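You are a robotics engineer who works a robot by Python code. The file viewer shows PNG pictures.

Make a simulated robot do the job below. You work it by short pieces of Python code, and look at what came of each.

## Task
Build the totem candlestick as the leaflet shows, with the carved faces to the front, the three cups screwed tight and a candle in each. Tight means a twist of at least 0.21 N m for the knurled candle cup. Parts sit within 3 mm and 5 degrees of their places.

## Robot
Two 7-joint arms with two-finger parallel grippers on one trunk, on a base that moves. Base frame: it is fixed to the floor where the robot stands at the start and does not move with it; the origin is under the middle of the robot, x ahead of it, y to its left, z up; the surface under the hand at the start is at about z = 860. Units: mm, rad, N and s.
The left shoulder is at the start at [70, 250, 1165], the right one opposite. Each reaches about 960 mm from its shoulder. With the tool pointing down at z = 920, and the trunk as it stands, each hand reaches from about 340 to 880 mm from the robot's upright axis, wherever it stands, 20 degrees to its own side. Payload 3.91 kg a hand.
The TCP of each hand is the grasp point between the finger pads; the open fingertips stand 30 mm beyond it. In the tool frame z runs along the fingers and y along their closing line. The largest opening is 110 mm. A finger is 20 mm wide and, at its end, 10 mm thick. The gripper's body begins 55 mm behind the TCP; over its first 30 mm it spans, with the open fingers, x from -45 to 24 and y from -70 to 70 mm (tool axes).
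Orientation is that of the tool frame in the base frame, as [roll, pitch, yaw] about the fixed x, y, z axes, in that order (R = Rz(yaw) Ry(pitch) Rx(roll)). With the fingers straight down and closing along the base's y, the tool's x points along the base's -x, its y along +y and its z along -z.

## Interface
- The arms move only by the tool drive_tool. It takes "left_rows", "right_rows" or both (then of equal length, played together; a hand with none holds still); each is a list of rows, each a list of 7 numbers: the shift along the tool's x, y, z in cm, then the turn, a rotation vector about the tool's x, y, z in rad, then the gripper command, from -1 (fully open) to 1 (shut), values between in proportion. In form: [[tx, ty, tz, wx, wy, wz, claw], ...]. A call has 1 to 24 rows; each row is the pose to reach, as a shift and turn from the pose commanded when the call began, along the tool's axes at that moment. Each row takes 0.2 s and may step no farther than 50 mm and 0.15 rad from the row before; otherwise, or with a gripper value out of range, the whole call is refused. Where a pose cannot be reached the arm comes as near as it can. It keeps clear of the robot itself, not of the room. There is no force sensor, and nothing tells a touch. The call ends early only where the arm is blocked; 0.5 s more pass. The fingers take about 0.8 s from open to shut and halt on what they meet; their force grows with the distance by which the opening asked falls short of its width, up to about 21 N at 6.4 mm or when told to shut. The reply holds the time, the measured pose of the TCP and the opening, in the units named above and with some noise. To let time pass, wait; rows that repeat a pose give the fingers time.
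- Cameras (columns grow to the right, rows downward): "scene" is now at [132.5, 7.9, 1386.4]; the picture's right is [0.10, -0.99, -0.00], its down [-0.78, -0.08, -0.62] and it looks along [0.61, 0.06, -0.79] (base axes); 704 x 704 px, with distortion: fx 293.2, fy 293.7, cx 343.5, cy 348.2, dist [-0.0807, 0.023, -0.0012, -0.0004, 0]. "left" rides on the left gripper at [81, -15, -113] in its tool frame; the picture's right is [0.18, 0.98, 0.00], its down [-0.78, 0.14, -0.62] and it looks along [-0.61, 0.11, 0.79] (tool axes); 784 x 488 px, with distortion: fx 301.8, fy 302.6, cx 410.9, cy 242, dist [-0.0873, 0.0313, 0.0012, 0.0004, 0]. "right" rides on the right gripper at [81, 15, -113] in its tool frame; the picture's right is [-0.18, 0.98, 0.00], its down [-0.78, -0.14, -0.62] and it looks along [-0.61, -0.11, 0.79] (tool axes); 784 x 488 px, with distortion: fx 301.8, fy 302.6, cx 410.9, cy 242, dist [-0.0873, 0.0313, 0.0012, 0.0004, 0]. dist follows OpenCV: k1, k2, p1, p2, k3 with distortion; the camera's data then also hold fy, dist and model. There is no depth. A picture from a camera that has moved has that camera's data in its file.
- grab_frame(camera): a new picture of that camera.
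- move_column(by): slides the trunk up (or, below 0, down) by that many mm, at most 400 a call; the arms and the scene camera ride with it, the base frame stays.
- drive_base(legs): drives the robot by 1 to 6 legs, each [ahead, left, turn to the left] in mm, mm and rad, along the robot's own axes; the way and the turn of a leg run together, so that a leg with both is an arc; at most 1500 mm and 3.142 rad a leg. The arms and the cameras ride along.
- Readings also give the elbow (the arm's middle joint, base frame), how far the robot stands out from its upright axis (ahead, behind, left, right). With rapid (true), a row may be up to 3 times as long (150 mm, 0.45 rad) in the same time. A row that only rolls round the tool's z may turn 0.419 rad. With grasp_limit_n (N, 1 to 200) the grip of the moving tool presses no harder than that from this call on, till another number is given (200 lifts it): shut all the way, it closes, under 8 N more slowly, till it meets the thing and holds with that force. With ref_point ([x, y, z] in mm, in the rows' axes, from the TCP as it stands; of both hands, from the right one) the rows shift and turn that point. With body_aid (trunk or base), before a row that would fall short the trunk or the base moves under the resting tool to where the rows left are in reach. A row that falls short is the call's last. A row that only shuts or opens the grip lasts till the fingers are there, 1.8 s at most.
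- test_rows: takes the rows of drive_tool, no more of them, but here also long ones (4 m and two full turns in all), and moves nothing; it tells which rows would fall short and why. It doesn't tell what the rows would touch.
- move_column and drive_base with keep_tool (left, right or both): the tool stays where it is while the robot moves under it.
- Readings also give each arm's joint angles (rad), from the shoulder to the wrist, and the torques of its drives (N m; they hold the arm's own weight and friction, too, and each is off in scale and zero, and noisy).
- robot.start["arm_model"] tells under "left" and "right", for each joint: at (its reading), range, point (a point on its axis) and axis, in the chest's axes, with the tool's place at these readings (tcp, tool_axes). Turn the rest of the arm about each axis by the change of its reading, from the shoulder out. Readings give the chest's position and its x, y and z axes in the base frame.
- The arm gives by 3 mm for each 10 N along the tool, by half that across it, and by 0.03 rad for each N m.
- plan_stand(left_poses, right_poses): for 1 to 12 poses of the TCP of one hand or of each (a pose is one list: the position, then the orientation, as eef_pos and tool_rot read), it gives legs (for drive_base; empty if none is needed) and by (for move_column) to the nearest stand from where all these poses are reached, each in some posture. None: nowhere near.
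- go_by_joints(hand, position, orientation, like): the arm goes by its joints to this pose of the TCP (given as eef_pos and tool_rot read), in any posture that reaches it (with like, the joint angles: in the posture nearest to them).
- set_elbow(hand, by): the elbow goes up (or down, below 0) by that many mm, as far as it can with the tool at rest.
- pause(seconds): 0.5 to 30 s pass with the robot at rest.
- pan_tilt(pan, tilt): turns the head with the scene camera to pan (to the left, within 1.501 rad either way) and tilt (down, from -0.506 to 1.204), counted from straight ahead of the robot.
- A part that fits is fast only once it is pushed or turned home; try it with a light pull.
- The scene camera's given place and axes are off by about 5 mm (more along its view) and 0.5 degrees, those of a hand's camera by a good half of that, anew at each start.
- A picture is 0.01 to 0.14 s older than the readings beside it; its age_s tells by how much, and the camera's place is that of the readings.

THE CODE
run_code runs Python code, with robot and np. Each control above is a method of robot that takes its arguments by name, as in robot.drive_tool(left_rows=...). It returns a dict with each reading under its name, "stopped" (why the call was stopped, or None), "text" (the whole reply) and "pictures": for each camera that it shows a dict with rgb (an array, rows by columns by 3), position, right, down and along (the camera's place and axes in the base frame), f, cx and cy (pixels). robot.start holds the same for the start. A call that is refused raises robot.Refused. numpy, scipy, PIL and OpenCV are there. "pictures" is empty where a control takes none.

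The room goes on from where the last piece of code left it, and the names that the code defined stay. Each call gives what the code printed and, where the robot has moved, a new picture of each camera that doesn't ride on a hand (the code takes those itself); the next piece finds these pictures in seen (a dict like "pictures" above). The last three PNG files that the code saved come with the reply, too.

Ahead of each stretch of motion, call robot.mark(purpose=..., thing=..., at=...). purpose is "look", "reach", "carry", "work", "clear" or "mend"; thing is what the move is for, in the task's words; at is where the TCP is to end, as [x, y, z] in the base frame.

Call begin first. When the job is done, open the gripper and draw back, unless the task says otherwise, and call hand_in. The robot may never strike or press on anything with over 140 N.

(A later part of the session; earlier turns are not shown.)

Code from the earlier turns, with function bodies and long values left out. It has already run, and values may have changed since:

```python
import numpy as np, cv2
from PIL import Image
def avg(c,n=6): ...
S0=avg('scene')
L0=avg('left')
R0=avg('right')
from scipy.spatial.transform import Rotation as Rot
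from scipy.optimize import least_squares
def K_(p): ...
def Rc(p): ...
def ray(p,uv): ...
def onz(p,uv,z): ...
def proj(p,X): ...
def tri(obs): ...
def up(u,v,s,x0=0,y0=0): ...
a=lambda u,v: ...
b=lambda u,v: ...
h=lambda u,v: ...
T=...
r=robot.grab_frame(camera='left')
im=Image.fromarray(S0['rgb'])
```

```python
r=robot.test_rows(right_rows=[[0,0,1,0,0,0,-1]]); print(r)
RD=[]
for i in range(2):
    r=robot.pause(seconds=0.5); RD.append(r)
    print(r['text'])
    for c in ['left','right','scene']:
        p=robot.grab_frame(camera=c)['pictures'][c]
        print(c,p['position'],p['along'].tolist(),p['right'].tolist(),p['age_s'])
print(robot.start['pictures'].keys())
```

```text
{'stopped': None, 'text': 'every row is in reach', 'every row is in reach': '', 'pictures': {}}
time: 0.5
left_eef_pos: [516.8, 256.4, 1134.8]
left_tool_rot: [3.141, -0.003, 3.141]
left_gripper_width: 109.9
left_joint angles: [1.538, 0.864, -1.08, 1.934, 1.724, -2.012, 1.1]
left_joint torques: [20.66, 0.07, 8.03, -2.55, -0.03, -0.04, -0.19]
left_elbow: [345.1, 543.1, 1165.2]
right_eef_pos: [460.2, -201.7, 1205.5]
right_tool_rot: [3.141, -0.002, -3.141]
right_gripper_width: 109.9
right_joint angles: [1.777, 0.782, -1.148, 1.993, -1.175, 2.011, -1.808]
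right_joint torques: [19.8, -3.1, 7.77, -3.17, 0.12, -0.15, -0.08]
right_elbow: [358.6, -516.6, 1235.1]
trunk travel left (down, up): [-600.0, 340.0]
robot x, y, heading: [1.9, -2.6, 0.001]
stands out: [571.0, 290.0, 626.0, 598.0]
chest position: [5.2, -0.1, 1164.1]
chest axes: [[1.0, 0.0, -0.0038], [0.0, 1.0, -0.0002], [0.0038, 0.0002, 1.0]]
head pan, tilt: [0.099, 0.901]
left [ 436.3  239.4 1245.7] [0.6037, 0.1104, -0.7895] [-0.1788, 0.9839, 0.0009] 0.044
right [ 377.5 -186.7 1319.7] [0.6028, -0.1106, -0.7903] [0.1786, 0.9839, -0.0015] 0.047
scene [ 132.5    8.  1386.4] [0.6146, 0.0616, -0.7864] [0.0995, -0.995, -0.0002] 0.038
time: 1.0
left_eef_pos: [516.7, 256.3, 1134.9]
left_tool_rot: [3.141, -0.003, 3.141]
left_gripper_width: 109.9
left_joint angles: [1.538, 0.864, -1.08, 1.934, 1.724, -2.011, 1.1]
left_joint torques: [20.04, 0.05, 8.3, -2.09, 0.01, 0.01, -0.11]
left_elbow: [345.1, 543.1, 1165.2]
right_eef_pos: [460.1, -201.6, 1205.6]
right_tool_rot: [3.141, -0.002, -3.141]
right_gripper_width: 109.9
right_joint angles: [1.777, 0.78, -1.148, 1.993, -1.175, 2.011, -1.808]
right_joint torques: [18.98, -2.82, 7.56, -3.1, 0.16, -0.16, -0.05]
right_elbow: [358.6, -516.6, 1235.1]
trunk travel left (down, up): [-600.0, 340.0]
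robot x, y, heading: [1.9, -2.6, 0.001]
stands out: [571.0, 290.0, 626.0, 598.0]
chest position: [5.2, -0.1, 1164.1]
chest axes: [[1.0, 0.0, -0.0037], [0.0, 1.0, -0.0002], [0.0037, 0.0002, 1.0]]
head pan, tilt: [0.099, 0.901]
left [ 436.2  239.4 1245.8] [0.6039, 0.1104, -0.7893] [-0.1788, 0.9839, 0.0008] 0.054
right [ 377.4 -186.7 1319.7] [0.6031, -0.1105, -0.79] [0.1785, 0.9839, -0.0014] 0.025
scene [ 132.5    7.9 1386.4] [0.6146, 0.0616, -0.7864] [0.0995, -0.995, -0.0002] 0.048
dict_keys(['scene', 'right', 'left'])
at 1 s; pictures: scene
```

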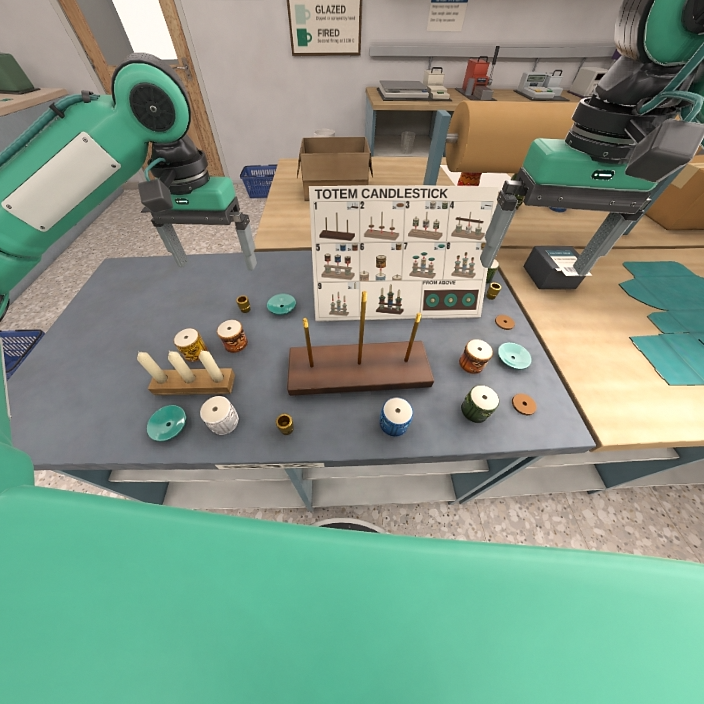

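```python
from scipy import ndimage as ndi
from scipy.spatial.transform import Slerp
AM=robot.start['arm_model']
ST={'r':RD[-1]}
def fk_all(hand,q,chest=None):
    m=AM[hand]; R=np.eye(3); t=np.zeros(3); pts=[];axs=[]
    for i in range(7):
        ax=np.array(m['axis'][i],float); ax/=np.linalg.norm(ax); pt=np.array(m['point'][i],float)
        pts.append(R@pt+t); axs.append(R@ax)
        Ri=Rot.from_rotvec(ax*(q[i]-m['at'][i])).as_matrix()
        t=R@(pt-Ri@pt)+t; R=R@Ri
    p=R@np.array(m['tcp'])+t; Rt=R@np.array(m['tool_axes']).T
    c=np.array(ST['r']['chest position'] if chest is None else chest,float); C=np.array(ST['r']['chest axes']).T
    return c+C@p, C@Rt, np.array(pts)@C.T+c, np.array(axs)@C.T
def ik(hand,p,R,q0,chest=None,w=0.02):
    rg=np.array(AM[hand]['range']); q0=np.clip(np.array(q0,float),rg[:,0]+1e-3,rg[:,1]-1e-3)
    def f(q):
        pp,RR,_,_=fk_all(hand,q,chest)
        return np.r_[(pp-p)/100,Rot.from_matrix(RR@R.T).as_rotvec()*2,w*(q-q0)]
    s=least_squares(f,q0,bounds=(rg[:,0],rg[:,1]),max_nfev=60)
    return s.x,np.linalg.norm(s.fun[:3])*100,np.linalg.norm(s.fun[3:6])/2
def Rz(a): return Rot.from_euler('z',a,degrees=True).as_matrix()
def Ry(a): return Rot.from_euler('y',a,degrees=True).as_matrix()
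def Rx(a): return Rot.from_euler('x',a,degrees=True).as_matrix()
RDOWN=np.diag([-1.,1,-1])
def TR(az,tilt=0,over=False):
    "fingers lean by tilt (deg) towards azimuth az (deg); camera under (wrist side) or over"
    R=Rz(az)@Ry(-tilt)@RDOWN
    return R@Rz(180) if over else R
def meas(hand,r=None):
    r=r or ST['r']
    return np.array(r[hand+'_eef_pos'],float),Rot.from_euler('xyz',r[hand+'_tool_rot']).as_matrix()
print(TR(0,40))
# frames
FR={}
CORR={c:np.zeros(6) for c in ['scene','left','right']}   # rotvec, shift in camera axes
def corrected(p,c=None):
    c=CORR[p['cam']] if c is None else c
    R=Rc(p); R2=R@Rot.from_rotvec(c[:3]).as_matrix(); q=dict(p)
    q['position']=np.array(p['position'])+R@c[3:6]; q['right'],q['down'],q['along']=R2.T
    return q
def snap(name,cam,n=3):
    p=avg(cam,n); p['cam']=cam; p['rd']={k:v for k,v in ST['r'].items() if k!='pictures'}; FR[name]=p; return p
for nm,p,c in [('S0',S0,'scene'),('L0',L0,'left'),('R0',R0,'right')]:
    p['cam']=c; p['rd']={k:v for k,v in robot.start.items() if k!='pictures'}; FR[nm]=p
def F(n): return corrected(FR[n])
def blob(p,uv,r=5,dark=True):
    g=p['rgb'].astype(float).mean(2); u,v=uv
    for it in range(4):
        x0,y0=int(round(u)),int(round(v)); R=int(r+1)
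        w=g[y0-R:y0+R+1,x0-R:x0+R+1]
        if w.shape!=(2*R+1,2*R+1): return None
        yy,xx=np.mgrid[y0-R:y0+R+1,x0-R:x0+R+1]; d=np.hypot(xx-u,yy-v)
        bg=np.median(w[(d>r-1.2)&(d<r+1)]); lo=np.percentile(w[d<r-1],12)
        wt=np.clip(((bg-w)/(bg-lo+1e-6)-0.15)/0.6,0,1)*(d<r)
        if wt.sum()<1: return None
        u,v=(wt*xx).sum()/wt.sum(),(wt*yy).sum()/wt.sum()
    return np.array([u,v]),2*np.sqrt(wt.sum()/np.pi)
OBS={}  # (frame,point)->(uv,sigma)
nm={id(S0):'S0',id(L0):'L0',id(R0):'R0'}
holes=['redL top','yellow top','dishL1 hole','redR top','green1 top','washer1','washer2','dishR hole']
for k,o in T.items():
    for p,uv in o:
        s=0.6
        if k in holes:
            bb=blob(p,uv,4.5 if p is S0 else 7); print(k,nm[id(p)],np.array(uv),bb); uv=bb[0]; s=0.2
        if k in('leaf BL',) and p is L0: continue
        if 'rod' in k or 'candle' in k or 'blue' in k: s=1.0
        OBS[(nm[id(p)],k)]=(np.array(uv,float),s)
PT={k:tri(o)[0] for k,o in T.items()}
SAME=[['washer1','washer2'],['dishL1 hole','dishR hole'],['redL top','redR top'],['cupL1 top','cupR top'],['rodL base','rodM base','rodR base','base farL','base farR','base nearL','base nearR'],['leaf BL','leaf BR'],['rodL top','rodR top']]
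VERT=[('rodL base','rodL top'),('rodM base','rodM top'),('rodR base','rodR top')]
def BA(extra=None,verbose=True):
    names=[k for k in PT if sum(1 for f,q in OBS if q==k)>=2]; cams=['scene','left','right']
    frs=sorted({f for f,q in OBS}); 
    x0=np.r_[np.concatenate([CORR[c] for c in cams]),np.concatenate([PT[k] for k in names])]
    byf={f:[(names.index(q),OBS[(f,q)]) for ff,q in OBS if ff==f and q in names] for f in frs}
    def res(x):
        C={c:x[6*i:6*i+6] for i,c in enumerate(cams)}; X=x[18:].reshape(-1,3); out=[]
        for f in frs:
            if not byf[f]: continue
            p=corrected(FR[f],C[FR[f]['cam']]); e=np.atleast_2d(proj(p,X[[i for i,_ in byf[f]]]))-np.array([o[0] for _,o in byf[f]])
            out.append((e/np.array([o[1] for _,o in byf[f]])[:,None]).ravel())
        out.append(C['scene']/np.r_[[0.008]*3,4,4,8]); out+= [C[c]/np.r_[[0.005]*3,2.5,2.5,4] for c in cams[1:]]
        for g in SAME:
            z=np.array([X[names.index(k),2] for k in g if k in names])
            if len(z)>1: out.append((z-z.mean())/0.3)
        for u,v in VERT:
            if u in names and v in names: out.append((X[names.index(u),:2]-X[names.index(v),:2])/0.3)
        if extra: out.append(extra(C,dict(zip(names,X))))
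        return np.concatenate(out)
    s=least_squares(res,x0,loss='soft_l1',f_scale=2,x_scale=np.r_[([0.003]*3+[1]*3)*3,np.ones(3*len(names))])
    for i,c in enumerate(cams): CORR[c]=s.x[6*i:6*i+6].copy()
    for k,X in zip(names,s.x[18:].reshape(-1,3)): PT[k]=X.copy()
    if verbose:
        for c in cams: print(c,np.degrees(CORR[c][:3]),CORR[c][3:])
        for k in names: print(k,PT[k].round(1),{f:(proj(F(f),PT[k])-OBS[(f,q)][0]).round(1).tolist() for f,q in OBS if q==k})
    return s
s=BA()
```

```text
[[-0.77  0.    0.64]
 [ 0.    1.    0.  ]
 [-0.64  0.   -0.77]]
redL top S0 [228.75 327.92] (array([228.65, 327.95]), np.float64(3.5536293930780087))
redL top L0 [448.25 138.25] (array([448.13, 138.45]), np.float64(8.099456820048298))
yellow top S0 [185.75 336.75] (array([185.53, 336.91]), np.float64(3.617143492556673))
yellow top L0 [534.25 122.75] (array([534.28, 123.25]), np.float64(8.350527129739225))
dishL1 hole S0 [281.25 305.25] (array([281.53, 306.57]), np.float64(3.68633038828186))
dishL1 hole L0 [368.25 204.25] (array([367.97, 204.58]), np.float64(5.655329621897259))
dishL1 hole R0 [672.75 182.25] (array([669.54, 179.24]), np.float64(7.61230807147273))
redR top S0 [479.58 348.25] (array([479.36, 348.42]), np.float64(3.896637237932266))
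redR top R0 [392.25 159.75] (array([392.31, 160.04]), np.float64(6.1410950253080365))
green1 top S0 [484.25 396.42] (array([484.14, 396.69]), np.float64(4.522860683696556))
green1 top R0 [381.75  68.75] (array([381.83,  68.71]), np.float64(8.018255259091204))
washer1 S0 [524.25 402.92] (array([524.32, 403.13]), np.float64(4.16302686159073))
washer1 R0 [315.25  95.25] (array([315.36,  95.76]), np.float64(6.538838952245588))
washer2 S0 [504.92 320.92] (array([504.85, 320.95]), np.float64(3.2238535699726))
washer2 R0 [351.75 229.25] (array([351.57, 229.49]), np.float64(4.821135507412482))
dishR hole S0 [512.58 356.92] (array([512.61, 356.95]), np.float64(3.387114708776825))
dishR hole R0 [337.25 172.25] (array([337.07, 172.24]), np.float64(5.349307279009086))
scene [0.32 0.17 0.06] [ 1.73 -3.59 -0.43]
left [ 0.23 -0.16 -0.1 ] [0.11 1.03 3.58]
right [-0.24  0.3  -0.09] [-0.29 -2.58 -3.43]
redL top [539.6 298.6 917.4] {'S0': [0.0, 0.1], 'L0': [0.0, 0.0]}
yellow top [505.7 385.2 917.2] {'S0': [0.1, -0.0], 'L0': [0.0, -0.0]}
dishL1 hole [670.  217.7 865. ] {'S0': [0.3, 0.1], 'L0': [0.1, -0.3], 'R0': [0.2, 1.3]}
cupL1 top [648.6 309.  903.1] {'S0': [-0.4, 0.2], 'L0': [-0.4, 1.5], 'R0': [-0.1, -1.9]}
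rodL base [477.1 106.6 890.7] {'S0': [-0.6, -0.1], 'L0': [0.1, 0.7], 'R0': [-1.1, -0.5]}
rodL top [ 477.2  106.6 1028.9] {'S0': [-0.1, 0.2], 'L0': [0.2, -0.3]}
rodM base [492.9   9.2 890.7] {'L0': [0.1, 0.3], 'R0': [-0.5, -1.0]}
rodM top [ 492.8    9.2 1084.3] {'S0': [-0.6, -0.6], 'R0': [-0.3, -0.0]}
rodR base [509.9 -88.9 890.7] {'S0': [-0.5, -0.2], 'R0': [-0.9, -0.5]}
rodR top [ 509.9  -88.9 1028.8] {'S0': [-0.1, -0.4], 'R0': [0.3, 0.1]}
redR top [ 535.7 -240.9  917.3] {'S0': [0.0, -0.1], 'R0': [-0.0, -0.1]}
green1 top [ 419.9 -229.1  916.4] {'S0': [0.2, 0.1], 'R0': [0.1, 0.1]}
blue top [379.4 -66.7 916.7] {'S0': [-0.1, -0.1], 'R0': [-0.1, -0.1]}
washer1 [ 441.5 -334.6  867.4] {'S0': [-0.0, -0.0], 'R0': [-0.0, -0.0]}
washer2 [ 674.7 -350.6  867.4] {'S0': [-0.1, -0.1], 'R0': [-0.1, -0.0]}
dishR hole [ 561.1 -341.6  865.2] {'S0': [-0.1, 0.2], 'R0': [-0.0, 0.1]}
cupR top [ 765.  -333.6  903.1] {'S0': [0.1, 0.3], 'R0': [0.1, 0.2]}
leaf BL [629.5 124.9 867.6] {'S0': [-0.4, -1.0], 'R0': [-0.4, -0.5]}
leaf BR [ 684.7 -289.1  867.6] {'S0': [-0.3, -0.3], 'R0': [-0.3, -0.2]}
leaf TL [ 771.3  142.1 1129.7] {'S0': [-0.1, -1.0], 'R0': [-0.1, -0.5]}
base farL [520.1 163.5 890.7] {'S0': [-1.4, 0.0], 'L0': [-0.3, 0.6], 'R0': [-0.4, -0.8]}
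base farR [ 568.2 -125.4  890.6] {'S0': [-0.9, -0.3], 'L0': [-0.3, 0.1], 'R0': [-0.1, -0.2]}
base nearR [ 463.9 -145.5  890.6] {'S0': [0.7, 0.2], 'R0': [0.4, 0.1]}
base nearL [417.6 143.7 890.6] {'S0': [0.2, -0.6], 'R0': [0.0, -0.2]}
candle3 tip [414.4 412.1 979.7] {'S0': [-1.1, -0.1], 'L0': [-0.4, -0.1]}
candle2 tip [422.1 351.1 980.3] {'S0': [0.2, -0.0], 'L0': [0.1, -0.0]}
at 1 s; pictures: none, as the robot has not moved
```

```python
from PIL import ImageDraw
def samp(img,uv):
    uv=np.asarray(uv,np.float32)
    return cv2.remap(img,uv[...,0],uv[...,1],cv2.INTER_CUBIC,borderMode=cv2.BORDER_CONSTANT)
def ortho(p,c,z,half,res=0.2):
    "plan view at height z: up = +x, left = +y"
    t=np.arange(half,-half,-res); X,Y=np.meshgrid(c[0]+t,c[1]+t,indexing='ij')
    uv=proj(p,np.c_[X.ravel(),Y.ravel(),np.full(X.size,z)]).reshape(X.shape+(2,))
    return samp(p['rgb'],uv)
def unwrap(p,top,rad,hgt,axis=None,a0=0,a1=360,da=0.5,dz=0.25,lim=0.1):
    "columns: azimuth of the outward normal (as seen from outside, left to right)"
    A=np.radians(np.arange(a0,a1,da)); Z=np.arange(0,hgt,dz); AA,ZZ=np.meshgrid(A,Z)
    M=np.eye(3) if axis is None else axis
    rr=rad(ZZ) if callable(rad) else rad+0*ZZ
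    N=np.stack([np.cos(AA),np.sin(AA),0*AA],-1)@M.T
    X=np.array(top)+N*rr[...,None]-ZZ[...,None]*M[:,2]
    uv=proj(p,X.reshape(-1,3)).reshape(AA.shape+(2,)); im=samp(p['rgb'],uv)
    V=np.array(p['position'])-X; V/=np.linalg.norm(V,axis=-1)[...,None]
    im[(V*N).sum(-1)<lim]=0
    return im
PT['white top']=onz(F('S0'),blob(S0,a(570,892),4.5)[0],916.8); PT['dishL2 hole']=onz(F('S0'),blob(S0,a(291,986),4.5)[0],865.1)
PT['cupM top']=onz(F('S0'),a(985,966),903); PT['green2 top']=onz(F('S0'),b(792,205),916.5)
for k in ['white top','dishL2 hole','cupM top','green2 top']: print(k,PT[k])
tiles=[]
for f,k,dz in [('L0','redL top',0),('L0','yellow top',0),('L0','dishL1 hole',10),('L0','cupL1 top',0),('R0','redR top',0),('R0','green1 top',0),('R0','washer1',0),('S0','white top',0),('S0','blue top',0),('L0','rodL top',0)]:
    t=ortho(F(f),PT[k],PT[k][2]+dz,45,0.25).copy()
    for r_ in (5,15,25,35): cv2.circle(t,(180,180),r_*4,(255,0,0),1)
    tiles.append(t)
Image.fromarray(np.vstack([np.hstack(tiles[:5]),np.hstack(tiles[5:])])).save('a.png')
rows=[]
for k,fs,rad in [('redL top',['S0','L0','R0'],27),('redR top',['S0','R0'],27),('yellow top',['S0','L0'],28),('green1 top',['S0'],28),('white top',['S0'],28),('blue top',['S0'],28)]:
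    for f in fs:
        t=unwrap(F(f),PT[k],rad,56,dz=0.4,da=0.25,a0=90,a1=290).copy()
        for d in range(90,290,30): cv2.putText(t,str(d),((d-90)*4,12),0,0.45,(255,255,0),1); cv2.line(t,((d-90)*4,0),((d-90)*4,6),(255,255,0),1)
        cv2.putText(t,k+' '+f,(2,130),0,0.5,(255,255,255),1)
        rows.append(t)
Image.fromarray(np.hstack([np.vstack(rows[:5]),np.vstack(rows[5:10])])).save('b.png')
```

```text
white top [348.2  258.86 916.8 ]
dishL2 hole [329.77 367.32 865.1 ]
cupM top [345.36 133.09 903.  ]
green2 top [ 844.45 -336.25  916.5 ]
at 1 s; pictures: a.png, b.png
```

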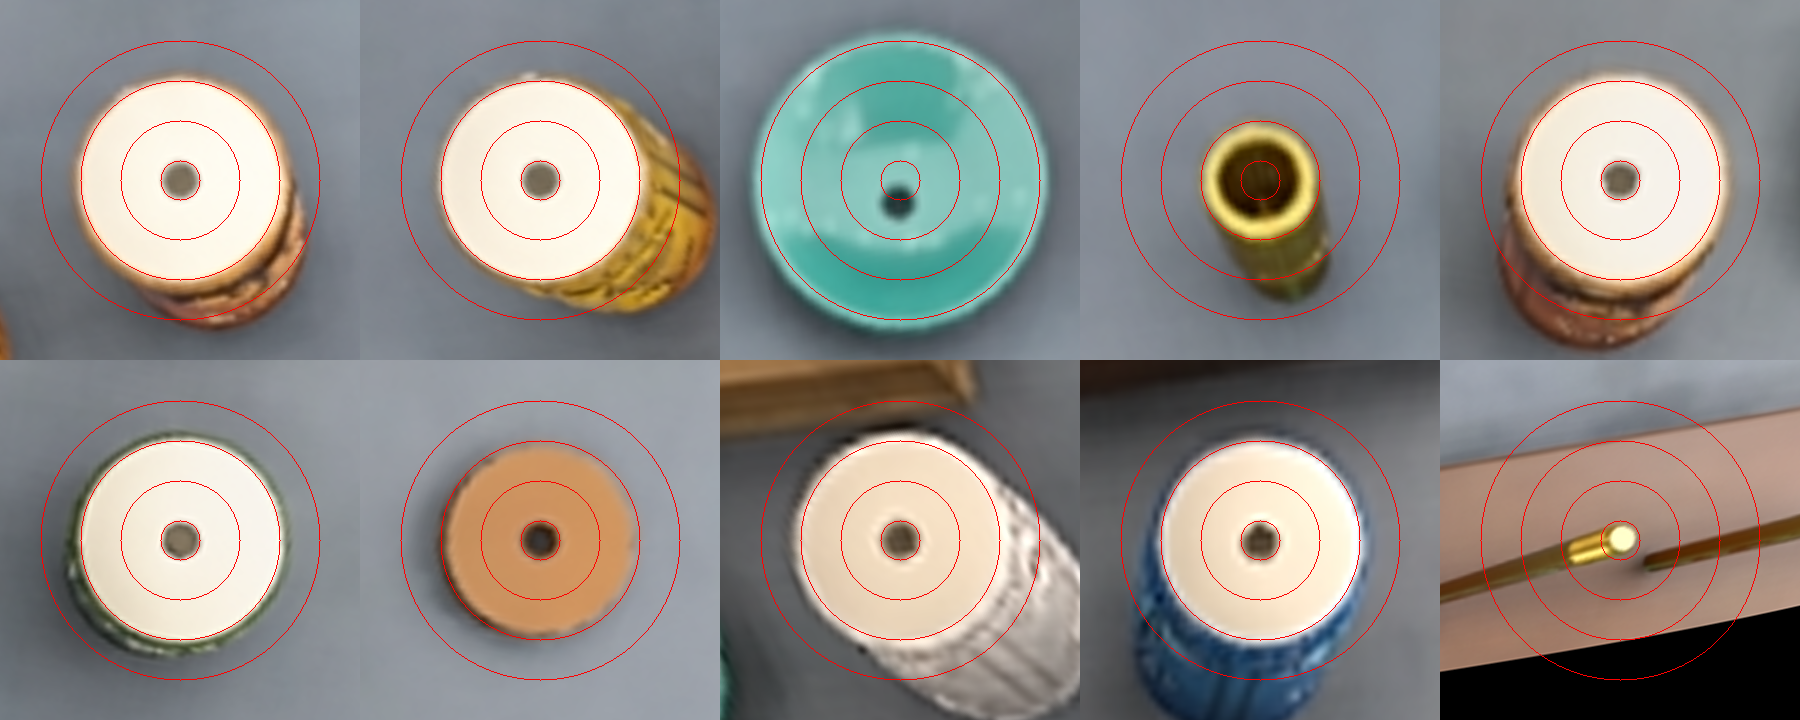

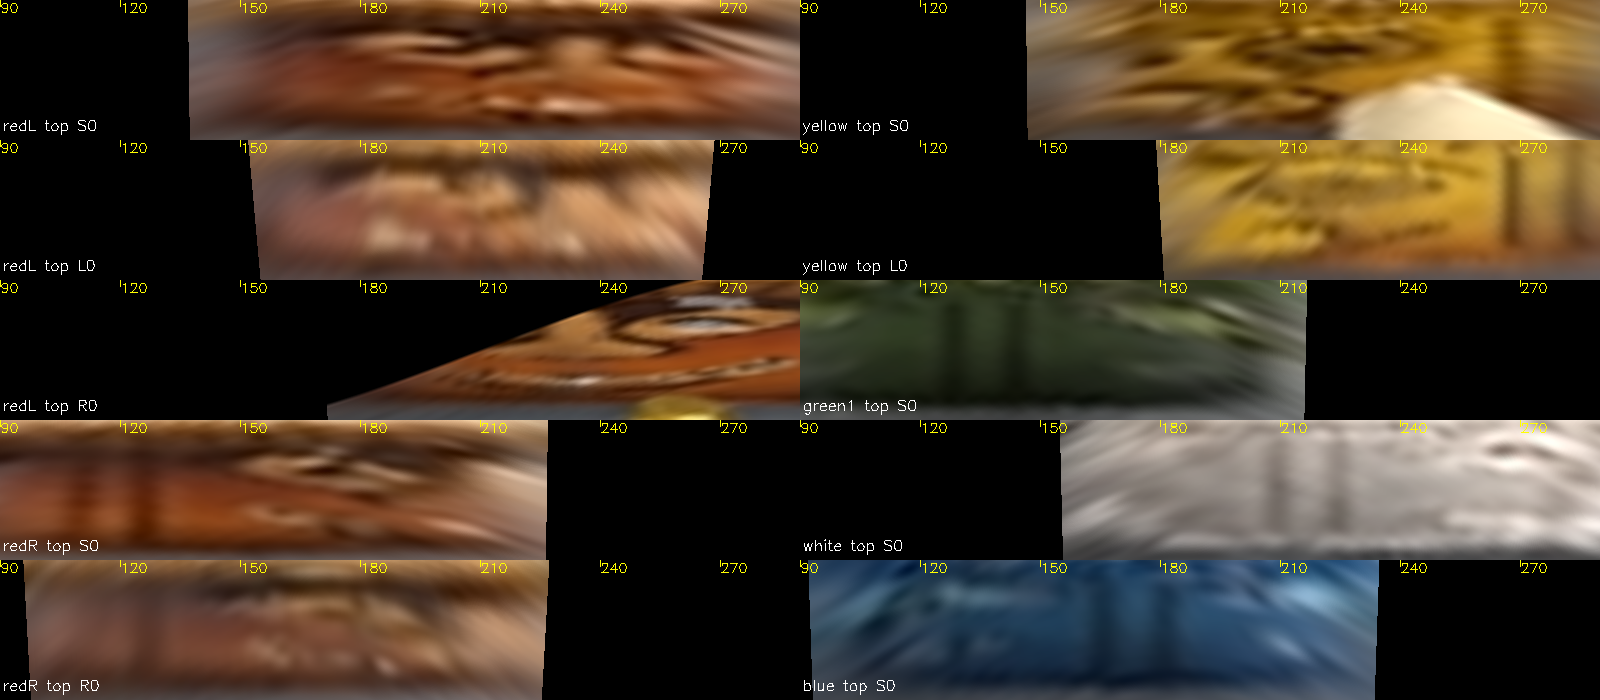

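```python
def drawpts(p,segs,box,s,col=(255,0,0)):
    im=np.array(Image.fromarray(p['rgb']).crop(box).resize(((box[2]-box[0])*s,(box[3]-box[1])*s),Image.BICUBIC))
    for sg in segs:
        sg=np.array(sg,float).reshape(-1,3)
        uv=(np.atleast_2d(proj(p,sg))-np.array(box[:2])+0.5)*s-0.5
        if len(uv)==1: cv2.circle(im,tuple(np.round(uv[0]).astype(int)),3,col,1,cv2.LINE_AA)
        else: cv2.polylines(im,[np.round(uv*16).astype(np.int32)],False,col,1,cv2.LINE_AA,4)
    return im
def fingers(hand,rd):
    p,R=meas(hand,rd); w=rd[hand+'_gripper_width']/2; out=[]
    for sgn in(1,-1):
        q=np.array([[10,sgn*w,-20],[10,sgn*w,30],[-10,sgn*w,30],[-10,sgn*w,-20]]); out.append(q@R.T+p)
        q=np.array([[10,sgn*w,30],[10,sgn*(w+10),30],[10,sgn*(w+10),0]]); out.append(q@R.T+p)
    return out
a1=drawpts(F('L0'),fingers('left',FR['L0']['rd']),(170,140,620,320),4)
a2=drawpts(F('R0'),fingers('right',FR['R0']['rd']),(190,150,640,330),4)
Image.fromarray(np.vstack([a1,a2])).save('a.png')
a1=drawpts(F('S0'),fingers('left',FR['S0']['rd']),(120,120,280,290),5)
a2=drawpts(F('S0'),fingers('right',FR['S0']['rd']),(470,110,704,280),5)
Image.fromarray(np.hstack([a1,a2])).save('b.png')
print(onz(F('L0'),[h(605,332),h(640,535)],863))
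print(onz(F('S0'),[(107,259),(250,252),(497,262),(596,447),(35,465),(8,382)],863))
for hd in ['left','right']:
    p,R=meas(hd,FR['L0']['rd']); c=FR[hd[0].upper()+'0']; print(hd,R.T@(c['position']-p),(R.T@Rc(c)).T.round(4).tolist())
```

```text
[[626.68 123.51 863.  ]
 [810.35 147.04 863.  ]]
[[ 839.9   838.73  863.  ]
 [ 907.64  377.38  863.  ]
 [ 936.46 -394.72  863.  ]
 [ 359.61 -453.75  863.  ]
 [ 223.11  581.76  863.  ]
 [ 380.6   781.66  863.  ]]
left [  80.92  -16.88 -110.57] [[0.1795, 0.9838, 0.0004], [-0.7742, 0.1415, -0.6169], [-0.607, 0.1104, 0.787]]
right [  83.02   15.02 -113.93] [[-0.1791, 0.9838, 0.0012], [-0.7755, -0.1404, -0.6155], [-0.6054, -0.1112, 0.7881]]
at 1 s; pictures: a.png, b.png
```

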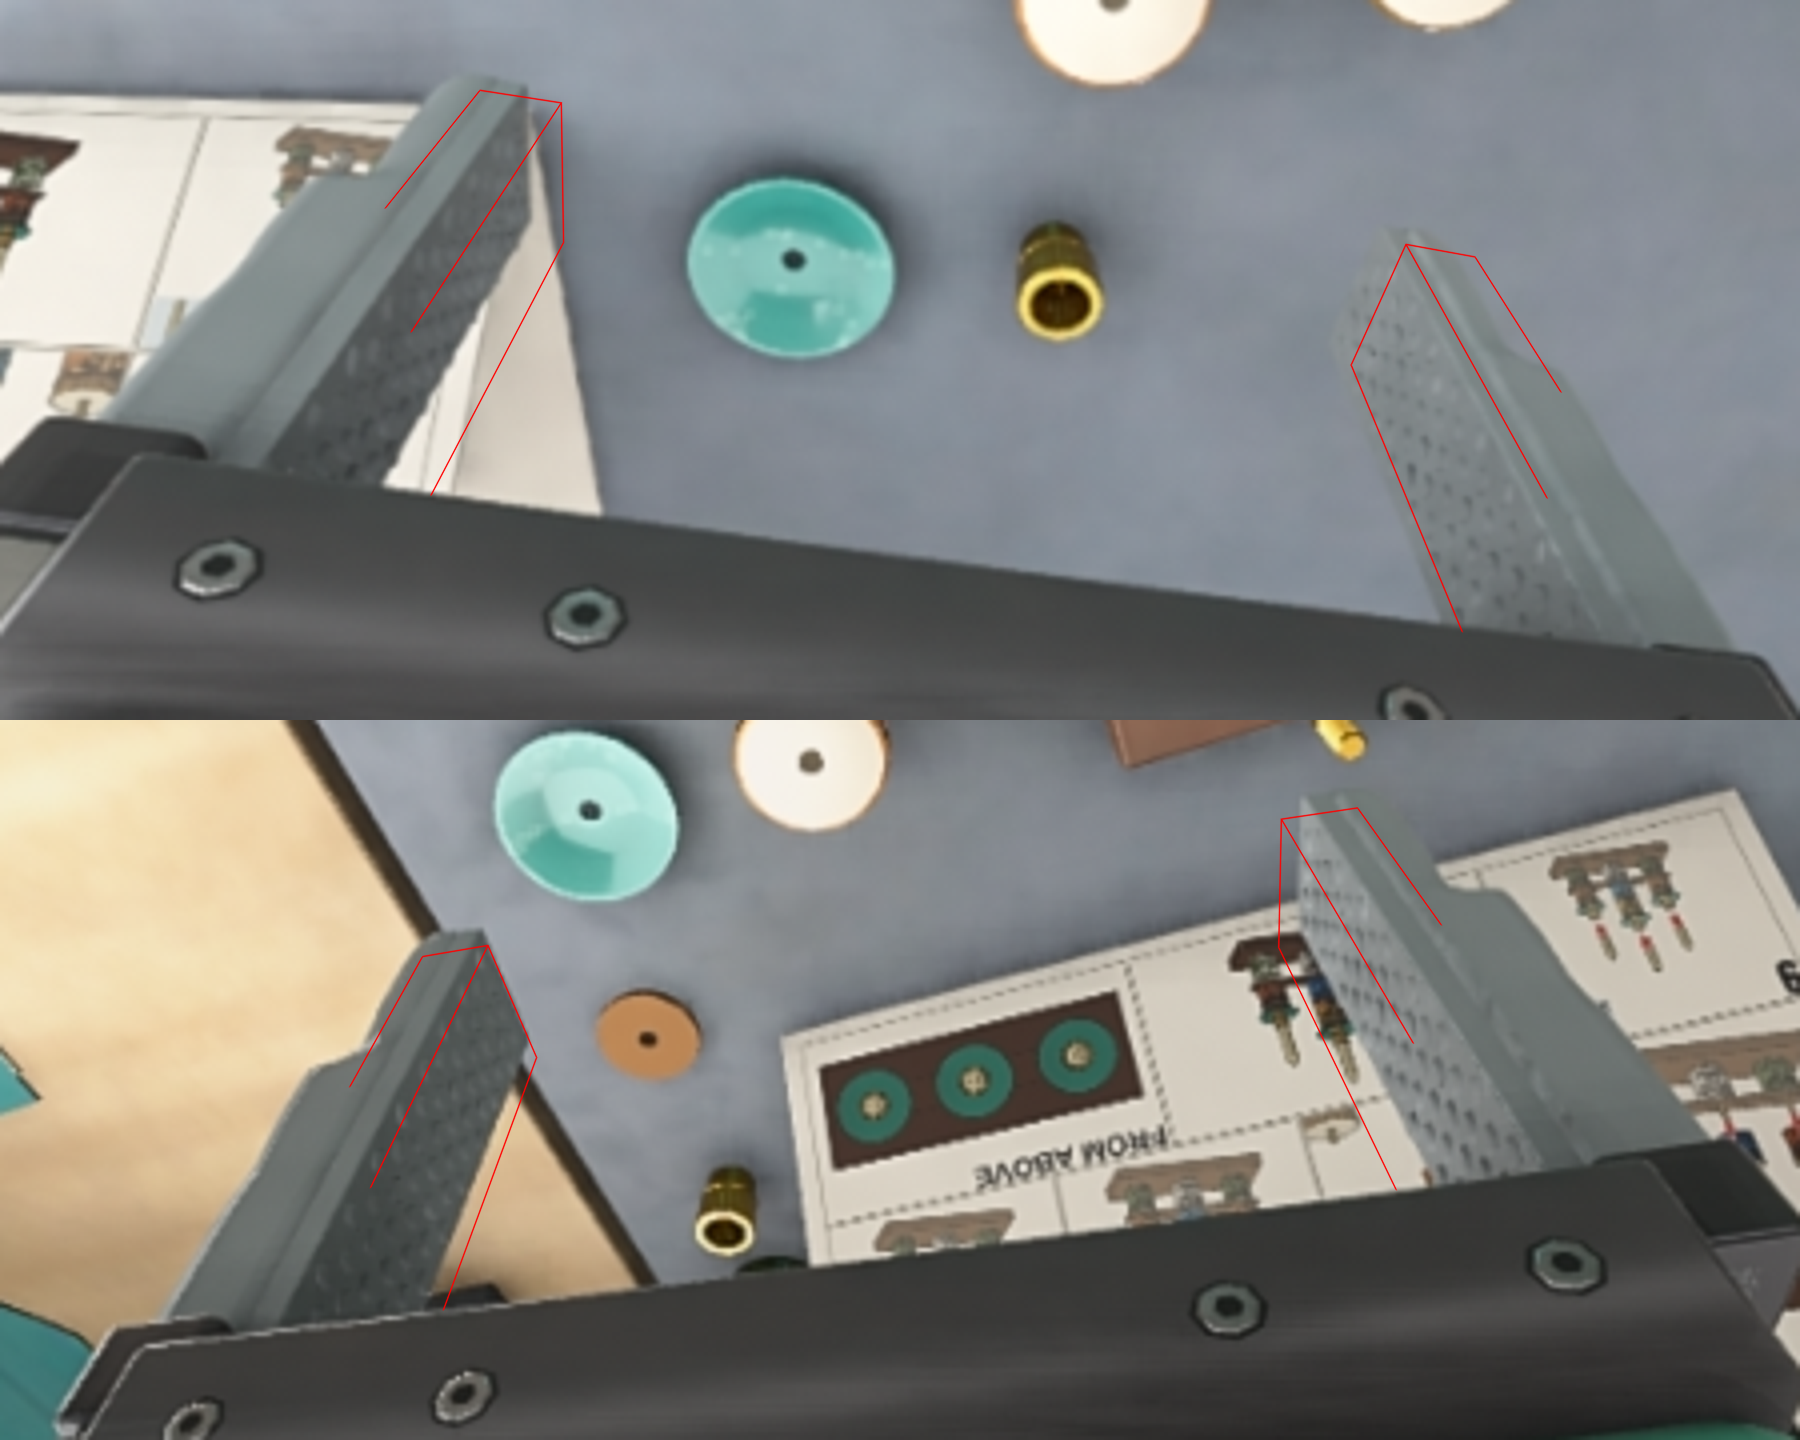

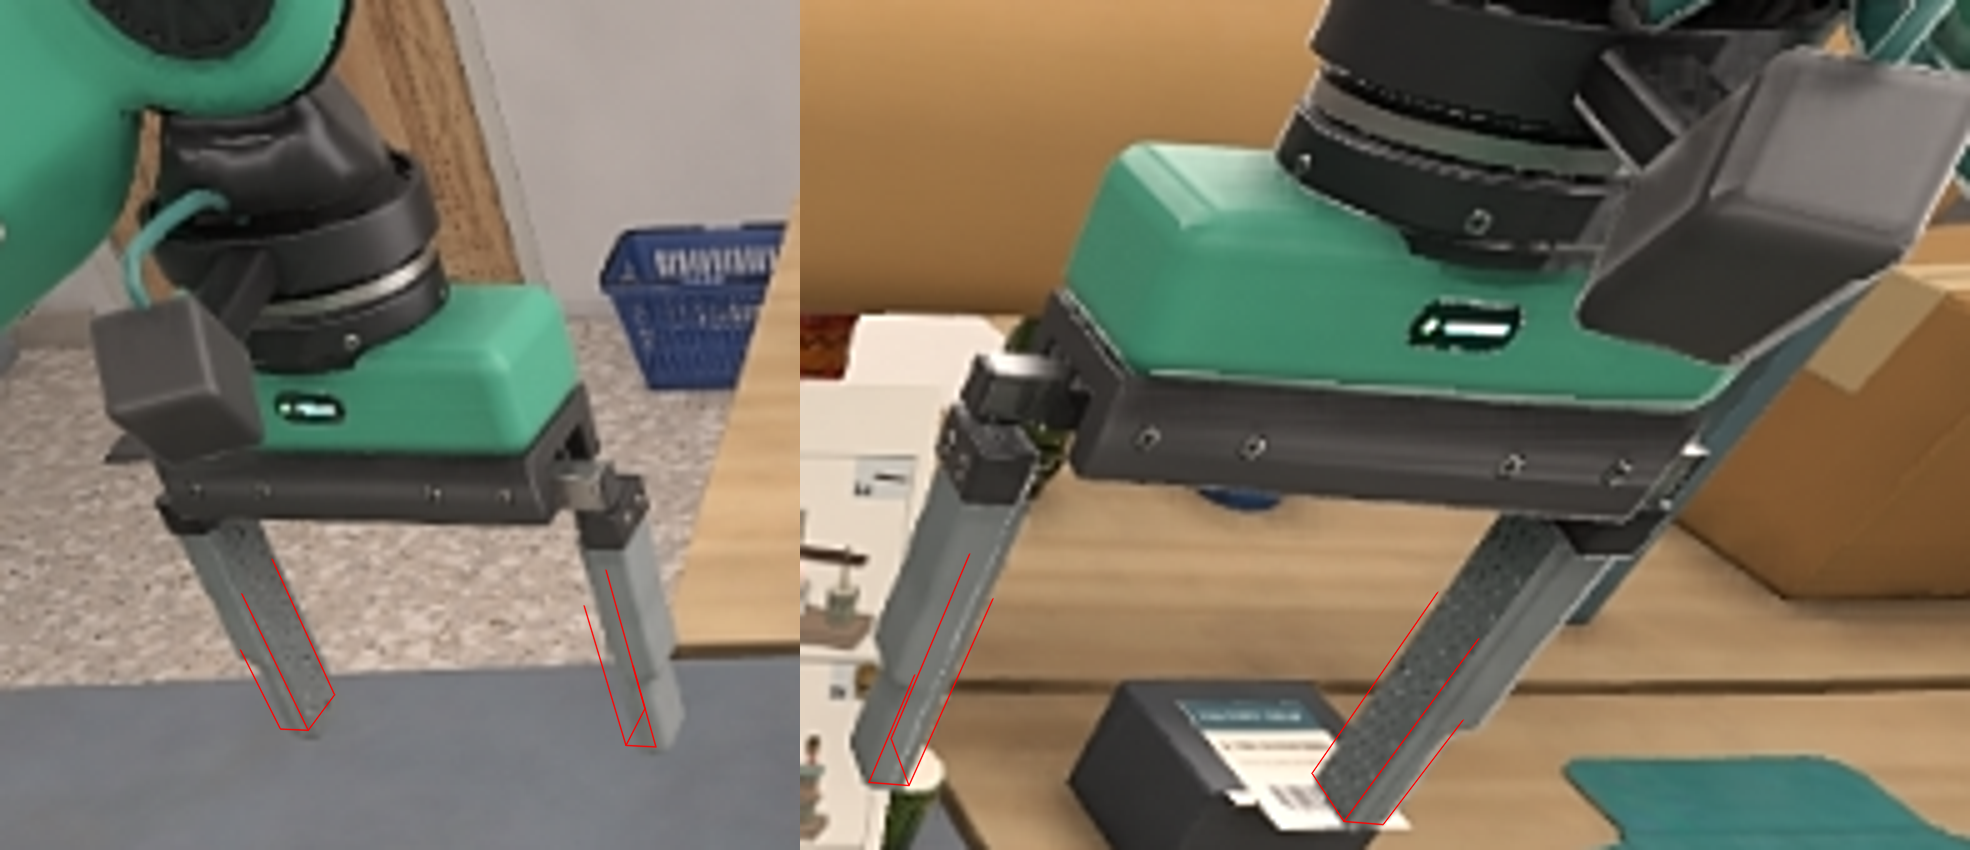

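```python
CLAW={'left':-1.,'right':-1.}
CMD={hd:meas(hd) for hd in ['left','right']}
LOG=[]
def w2c(w): return float(np.clip(1-w/55.,-1,1))
def dense(p0,R0_,c0,wps,blend=60):
    "wps: (pos,R or None,claw or None[,blend]); rounded polyline in pose space"
    Ps=[np.array(p0,float)];Rs=[R0_];Cs=[c0];Bs=[0]
    for w in wps:
        Ps.append(Ps[-1] if w[0] is None else np.array(w[0],float)); Rs.append(Rs[-1] if len(w)<2 or w[1] is None else w[1])
        Cs.append(Cs[-1] if len(w)<3 or w[2] is None else w[2]); Bs.append(w[3] if len(w)>3 else blend)
    n=len(Ps); Q=Rot.from_matrix(np.array(Rs))
    def lerp(A,B,t): return (A[0]+(B[0]-A[0])*t, A[1]*Rot.from_rotvec((A[1].inv()*B[1]).as_rotvec()*t), A[2]+(B[2]-A[2])*t)
    N=[(Ps[i],Q[i],Cs[i]) for i in range(n)]
    L=[max(np.linalg.norm(Ps[i+1]-Ps[i]),(Q[i].inv()*Q[i+1]).magnitude()*300,1e-6) for i in range(n-1)]
    out=[];cur=N[0]
    for i in range(1,n):
        if i<n-1 and Bs[i]>0:
            fa=min(Bs[i]/L[i-1],0.5 if i>1 else 0.8); fb=min(Bs[i]/L[i],0.5 if i<n-2 else 0.8)
            A=lerp(N[i],N[i-1],fa); B=lerp(N[i],N[i+1],fb)
            out+=[lerp(cur,A,t) for t in np.linspace(0,1,40)]
            out+=[lerp(lerp(A,N[i],t),lerp(N[i],B,t),t) for t in np.linspace(0,1,40)]; cur=B
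        else:
            out+=[lerp(cur,N[i],t) for t in np.linspace(0,1,60)]; cur=N[i]
    return out
def plen(D,v,w):
    s=[0]
    for A,B in zip(D[:-1],D[1:]): s.append(s[-1]+max(np.linalg.norm(B[0]-A[0])/v,(A[1].inv()*B[1]).magnitude()/w)+1e-9)
    return np.array(s)
def profile(n,ein=2,eout=3):
    sp=np.ones(n)
    for i in range(n): sp[i]=min(1,(i+1)/(ein+1),(n-i)/(eout+1))
    return np.cumsum(sp)
def nrows(S,ein=2,eout=3):
    n=1
    while profile(n,ein,eout)[-1]<S: n+=1
    return n
def sample(D,s,n,ein=2,eout=3):
    pr=profile(n,ein,eout); pr=pr/pr[-1]*s[-1]; out=[]
    for x in pr:
        i=min(max(np.searchsorted(s,x),1),len(s)-1); t=np.clip((x-s[i-1])/(s[i]-s[i-1]),0,1); A,B=D[i-1],D[i]
        out.append((A[0]+(B[0]-A[0])*t,(A[1]*Rot.from_rotvec((A[1].inv()*B[1]).as_rotvec()*t)).as_matrix(),A[2]+(B[2]-A[2])*t))
    return out
def torows(base,poses):
    p0,R0_=base
    return [[*(R0_.T@(p-p0)/10).round(4).tolist(),*Rot.from_matrix(R0_.T@R).as_rotvec().round(5).tolist(),round(float(np.clip(c,-1,1)),4)] for p,R,c in poses]
def plan(v=45,w=0.14,ein=2,eout=3,**hands):
    DD={hd:dense(*CMD[hd],CLAW[hd],wps) for hd,wps in hands.items()}
    SS={hd:plen(D,v,w) for hd,D in DD.items()}
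    n=max(nrows(s[-1],ein,eout) for s in SS.values())
    return {hd:sample(DD[hd],SS[hd],n,ein,eout) for hd in DD}
def test(PL):
    n=len(next(iter(PL.values()))); idx=list(range(n)) if n<=24 else list(np.linspace(0,n-1,24).round().astype(int))
    return n,robot.test_rows(**{hd+'_rows':torows(CMD[hd],[ps[i] for i in idx]) for hd,ps in PL.items()})['text']
def play(PL,quiet=False,**kw):
    n=len(next(iter(PL.values()))); k=int(np.ceil(n/24)); cuts=np.linspace(0,n,k+1).round().astype(int)
    for i0,i1 in zip(cuts[:-1],cuts[1:]):
        r=robot.drive_tool(**{hd+'_rows':torows(CMD[hd],ps[i0:i1]) for hd,ps in PL.items()},**kw)
        ST['r']=r; LOG.append({k_:v for k_,v in r.items() if k_!='pictures'})
        for hd,ps in PL.items():
            CMD[hd]=(ps[i1-1][0].copy(),ps[i1-1][1].copy()); CLAW[hd]=ps[i1-1][2]
        if r['stopped']:
            print('STOPPED',r['stopped'],r['text'])
            for hd in PL: CMD[hd]=meas(hd)
            break
    if not quiet:
        for hd in PL:
            p,R=meas(hd); print('t',r['time'],hd,p,'err',p-CMD[hd][0],np.degrees(Rot.from_matrix(R@CMD[hd][1].T).as_rotvec()),'w',r[hd+'_gripper_width'],'q',r[hd+'_joint angles'],'elb',r[hd+'_elbow'],'chest',r['chest position'])
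        extra=[l for l in r['text'].split('\n') if not any(l.startswith(k_) for k_ in robot.start.keys())]
        if extra: print(extra)
    return r
def show(name,fn,s=2,rot=True,box=None):
    im=Image.fromarray(FR[name]['rgb'])
    if box: im=im.crop(box)
    im=im.resize((int(im.width*s),int(im.height*s)),Image.LANCZOS)
    (im.rotate(180) if rot else im).save(fn)
Rw=TR(35,40); GW=np.array([8.7,0,28.5])
pw2=np.array([*PT['washer2'][:2],865.5])-Rw@GW
hov=pw2+np.array([-12,-8,75])
PL=plan(right=[([560,-330,1090],TR(20,22),w2c(85)),(hov,Rw,w2c(70))],
        left=[([660,325,1090],TR(-40,18),-1),([815,295,1020],TR(-88,40),-1)])
print(pw2,test(PL))
for hd in PL:
    q=ST['r'][hd+'_joint angles']
    for p,R,c in PL[hd][::2]+PL[hd][-1:]:
        q,e1,e2=ik(hd,p,R,q); print(hd,p,q,round(e1,1),round(e2,3),fk_all(hd,q)[2][3])
```

```text
[ 665.12 -357.26  892.92] (15, 'right hand would fall short: row 13, 14, 15 (row 13: joint 7 at its end (1 is at the shoulder); short by 12.0 mm and 0.035 rad; another posture of the arm reaches the last pose; with body_aid the robot looks for a place from which the rows are in reach)')
right [ 464.84 -207.69 1200.12] [ 1.76  0.8  -1.15  1.99 -1.21  2.   -1.86] 0.0 0.0 [ 356.47 -523.99 1226.86]
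right [ 488.52 -238.13 1172.71] [ 1.69  0.89 -1.15  2.02 -1.35  1.93 -2.06] 0.0 0.0 [ 333.15 -550.19 1205.02]
right [ 516.94 -274.66 1139.83] [ 1.61  1.01 -1.16  2.04 -1.5   1.8  -2.3 ] 0.0 0.0 [ 300.13 -578.16 1182.23]
right [ 545.92 -309.73 1105.93] [ 1.53  1.11 -1.17  2.03 -1.61  1.63 -2.53] 0.0 0.0 [ 265.93 -600.04 1163.45]
right [ 577.75 -334.95 1066.44] [ 1.42  1.18 -1.19  1.99 -1.69  1.41 -2.74] 0.0 0.0 [ 240.41 -612.68 1147.04]
right [ 611.17 -349.38 1022.92] [ 1.32  1.2  -1.21  1.91 -1.72  1.17 -2.93] 0.0 0.0 [ 228.88 -616.76 1131.13]
right [ 640.53 -360.5   984.42] [ 1.94  1.17 -2.11  1.85 -1.59  0.69 -3.  ] 3.0 0.04 [ 235.04 -611.74 1217.07]
right [ 653.12 -365.26  967.92] [ 2.06  1.11 -2.34  1.82 -1.57  0.5  -3.  ] 5.4 0.072 [ 247.05 -601.42 1242.07]
right [ 653.12 -365.26  967.92] [ 2.06  1.1  -2.35  1.82 -1.57  0.5  -3.  ] 5.4 0.072 [ 247.25 -601.13 1242.96]
left [ 525.09  260.32 1132.27] [ 1.53  0.87 -1.08  1.91  1.69 -2.    1.02] 0.0 0.0 [ 342.81  543.69 1162.69]
left [ 567.05  280.44 1119.12] [ 1.5   0.89 -1.08  1.84  1.59 -1.9   0.68] 0.0 0.0 [ 334.85  550.68 1153.96]
left [ 617.4   304.58 1103.35] [ 1.45  0.91 -1.08  1.72  1.51 -1.76  0.29] 0.0 0.0 [ 328.78  555.36 1143.4 ]
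left [ 666.8   319.82 1086.13] [ 1.41  0.89 -1.06  1.57  1.51 -1.62 -0.09] 0.0 0.0 [ 333.09  550.5  1130.62]
left [ 712.93  314.76 1066.1 ] [ 1.36  0.81 -1.02  1.37  1.58 -1.54 -0.46] 0.0 0.0 [ 353.8   528.78 1114.94]
left [ 758.29  305.98 1045.61] [ 1.35  0.69 -0.99  1.1   1.66 -1.54 -0.85] 0.0 0.0 [ 385.19  490.46 1104.2 ]
left [ 797.99  298.29 1027.68] [ 1.39  0.52 -0.96  0.73  1.71 -1.61 -1.25] 0.0 0.0 [ 421.94  434.85 1110.9 ]
left [ 815.  295. 1020.] [ 1.44  0.41 -0.96  0.47  1.72 -1.66 -1.47] 0.0 0.0 [ 442.82  393.63 1127.95]
left [ 815.  295. 1020.] [ 1.44  0.41 -0.96  0.46  1.72 -1.66 -1.47] 0.0 0.0 [ 442.87  393.52 1128.02]
at 1 s; pictures: scene
```

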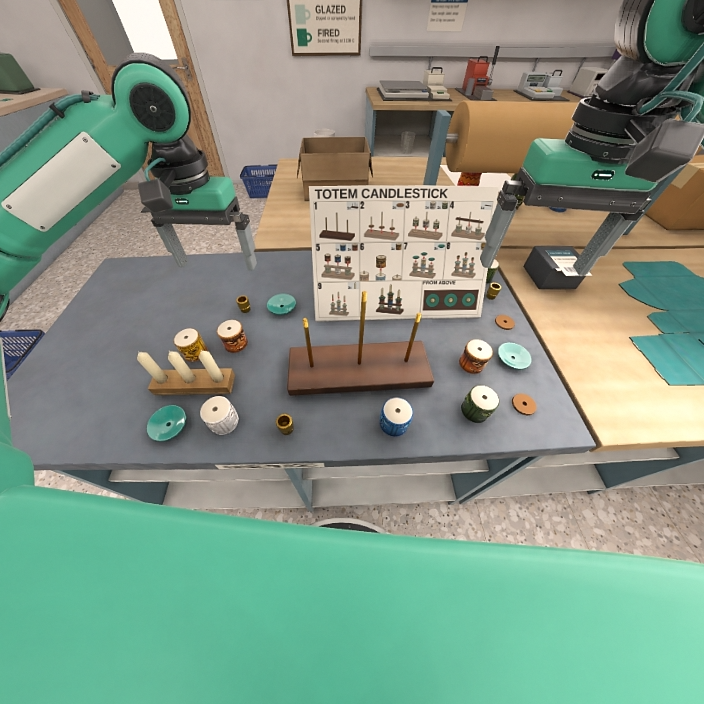

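```python
for az in [10,0,-8]:
    Rw=TR(az,40); pw2=np.array([*PT['washer2'][:2],865.5])-Rw@GW
    hov=pw2+np.array([-12,0,75])
    PL=plan(right=[([560,-320,1090],TR(az/2,22),w2c(85)),(hov,Rw,w2c(70)),(pw2,Rw)])
    print(az,pw2,test(PL))
    q=ST['r']['right_joint angles']
    for p,R,c in PL['right']: q,e1,e2=ik('right',p,R,q)
    print(p,q,round(e1,1),round(e2,3),fk_all('right',q)[2][3])
```

```text
10 [ 663.19 -352.6   892.92] (12, 'every row is in reach')
[ 663.19 -352.6   892.92] [ 1.14  1.1  -1.36  1.82 -2.24  0.88 -2.42] 0.0 0.0 [ 252.35 -598.71 1086.69]
0 [ 663.01 -350.58  892.92] (12, 'every row is in reach')
[ 663.01 -350.58  892.92] [ 1.17  1.07 -1.39  1.85 -2.37  0.99 -2.17] 0.0 0.0 [ 263.95 -592.23 1085.82]
-8 [ 663.13 -348.96  892.92] (12, 'every row is in reach')
[ 663.13 -348.96  892.92] [ 1.19  1.04 -1.42  1.85 -2.43  1.1  -2.  ] 0.0 0.0 [ 275.76 -585.2  1085.48]
at 1 s; pictures: scene
```

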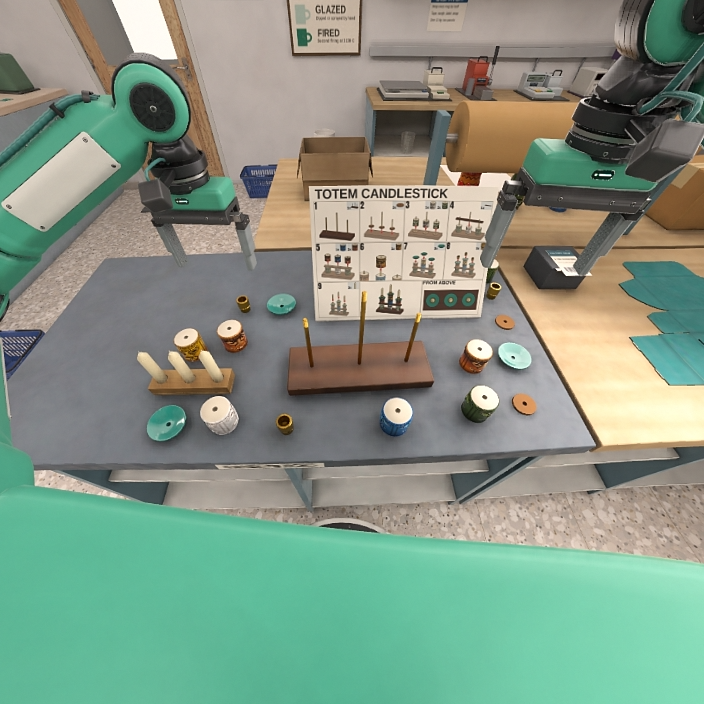

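```python
Rw=TR(10,40); pw2=np.array([*PT['washer2'][:2],865.5])-Rw@GW
hov=pw2+np.array([-12,-2,75])
robot.mark(purpose='reach',thing='washer (far right)',at=pw2.round().tolist())
play(plan(right=[([555,-290,1090],TR(5,20),w2c(88))],eout=1))
snap('R1','right'); snap('S1','scene')
play(plan(right=[(hov,Rw,w2c(70))],ein=1))
snap('R2','right'); snap('S2','scene')
show('R1','a.png'); show('R2','b.png')
for n in ['R1','R2']:
    p,R=meas('right',FR[n]['rd']); c=FR[n]; print(R.T@(c['position']-p),(R.T@Rc(c)).T.round(4).tolist())
```

```text
t 3.2 right [ 552.6 -289.9 1091.1] err [-2.4  0.1  1.1] [-0.12 -0.24  0.2 ] w 88.0 q [1.721, 1.077, -1.454, 2.068, -1.67, 1.538, -2.241] elb [275.9, -592.5, 1199.2] chest [3.9, 0.1, 1167.0]
["right joints allow a turn about the tool's z of: [5.236, -0.698]"]
t 5.0 right [ 648.8 -354.9  970.5] err [-2.39 -0.3   2.58] [-0.23  0.14  0.06] w 70.0 q [1.422, 1.175, -1.524, 1.92, -2.105, 0.942, -2.41] elb [240.2, -610.7, 1144.8] chest [4.4, -0.3, 1169.3]
["right joints allow a turn about the tool's z of: [5.585, -0.698]"]
[  81.1    13.42 -113.79] [[-0.1785, 0.9839, -0.001], [-0.7755, -0.1413, -0.6154], [-0.6057, -0.109, 0.7882]]
[  79.97   15.26 -113.62] [[-0.1794, 0.9838, 0.0007], [-0.775, -0.1409, -0.6161], [-0.606, -0.1111, 0.7877]]
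at 5 s; pictures: scene, a.png, b.png
```

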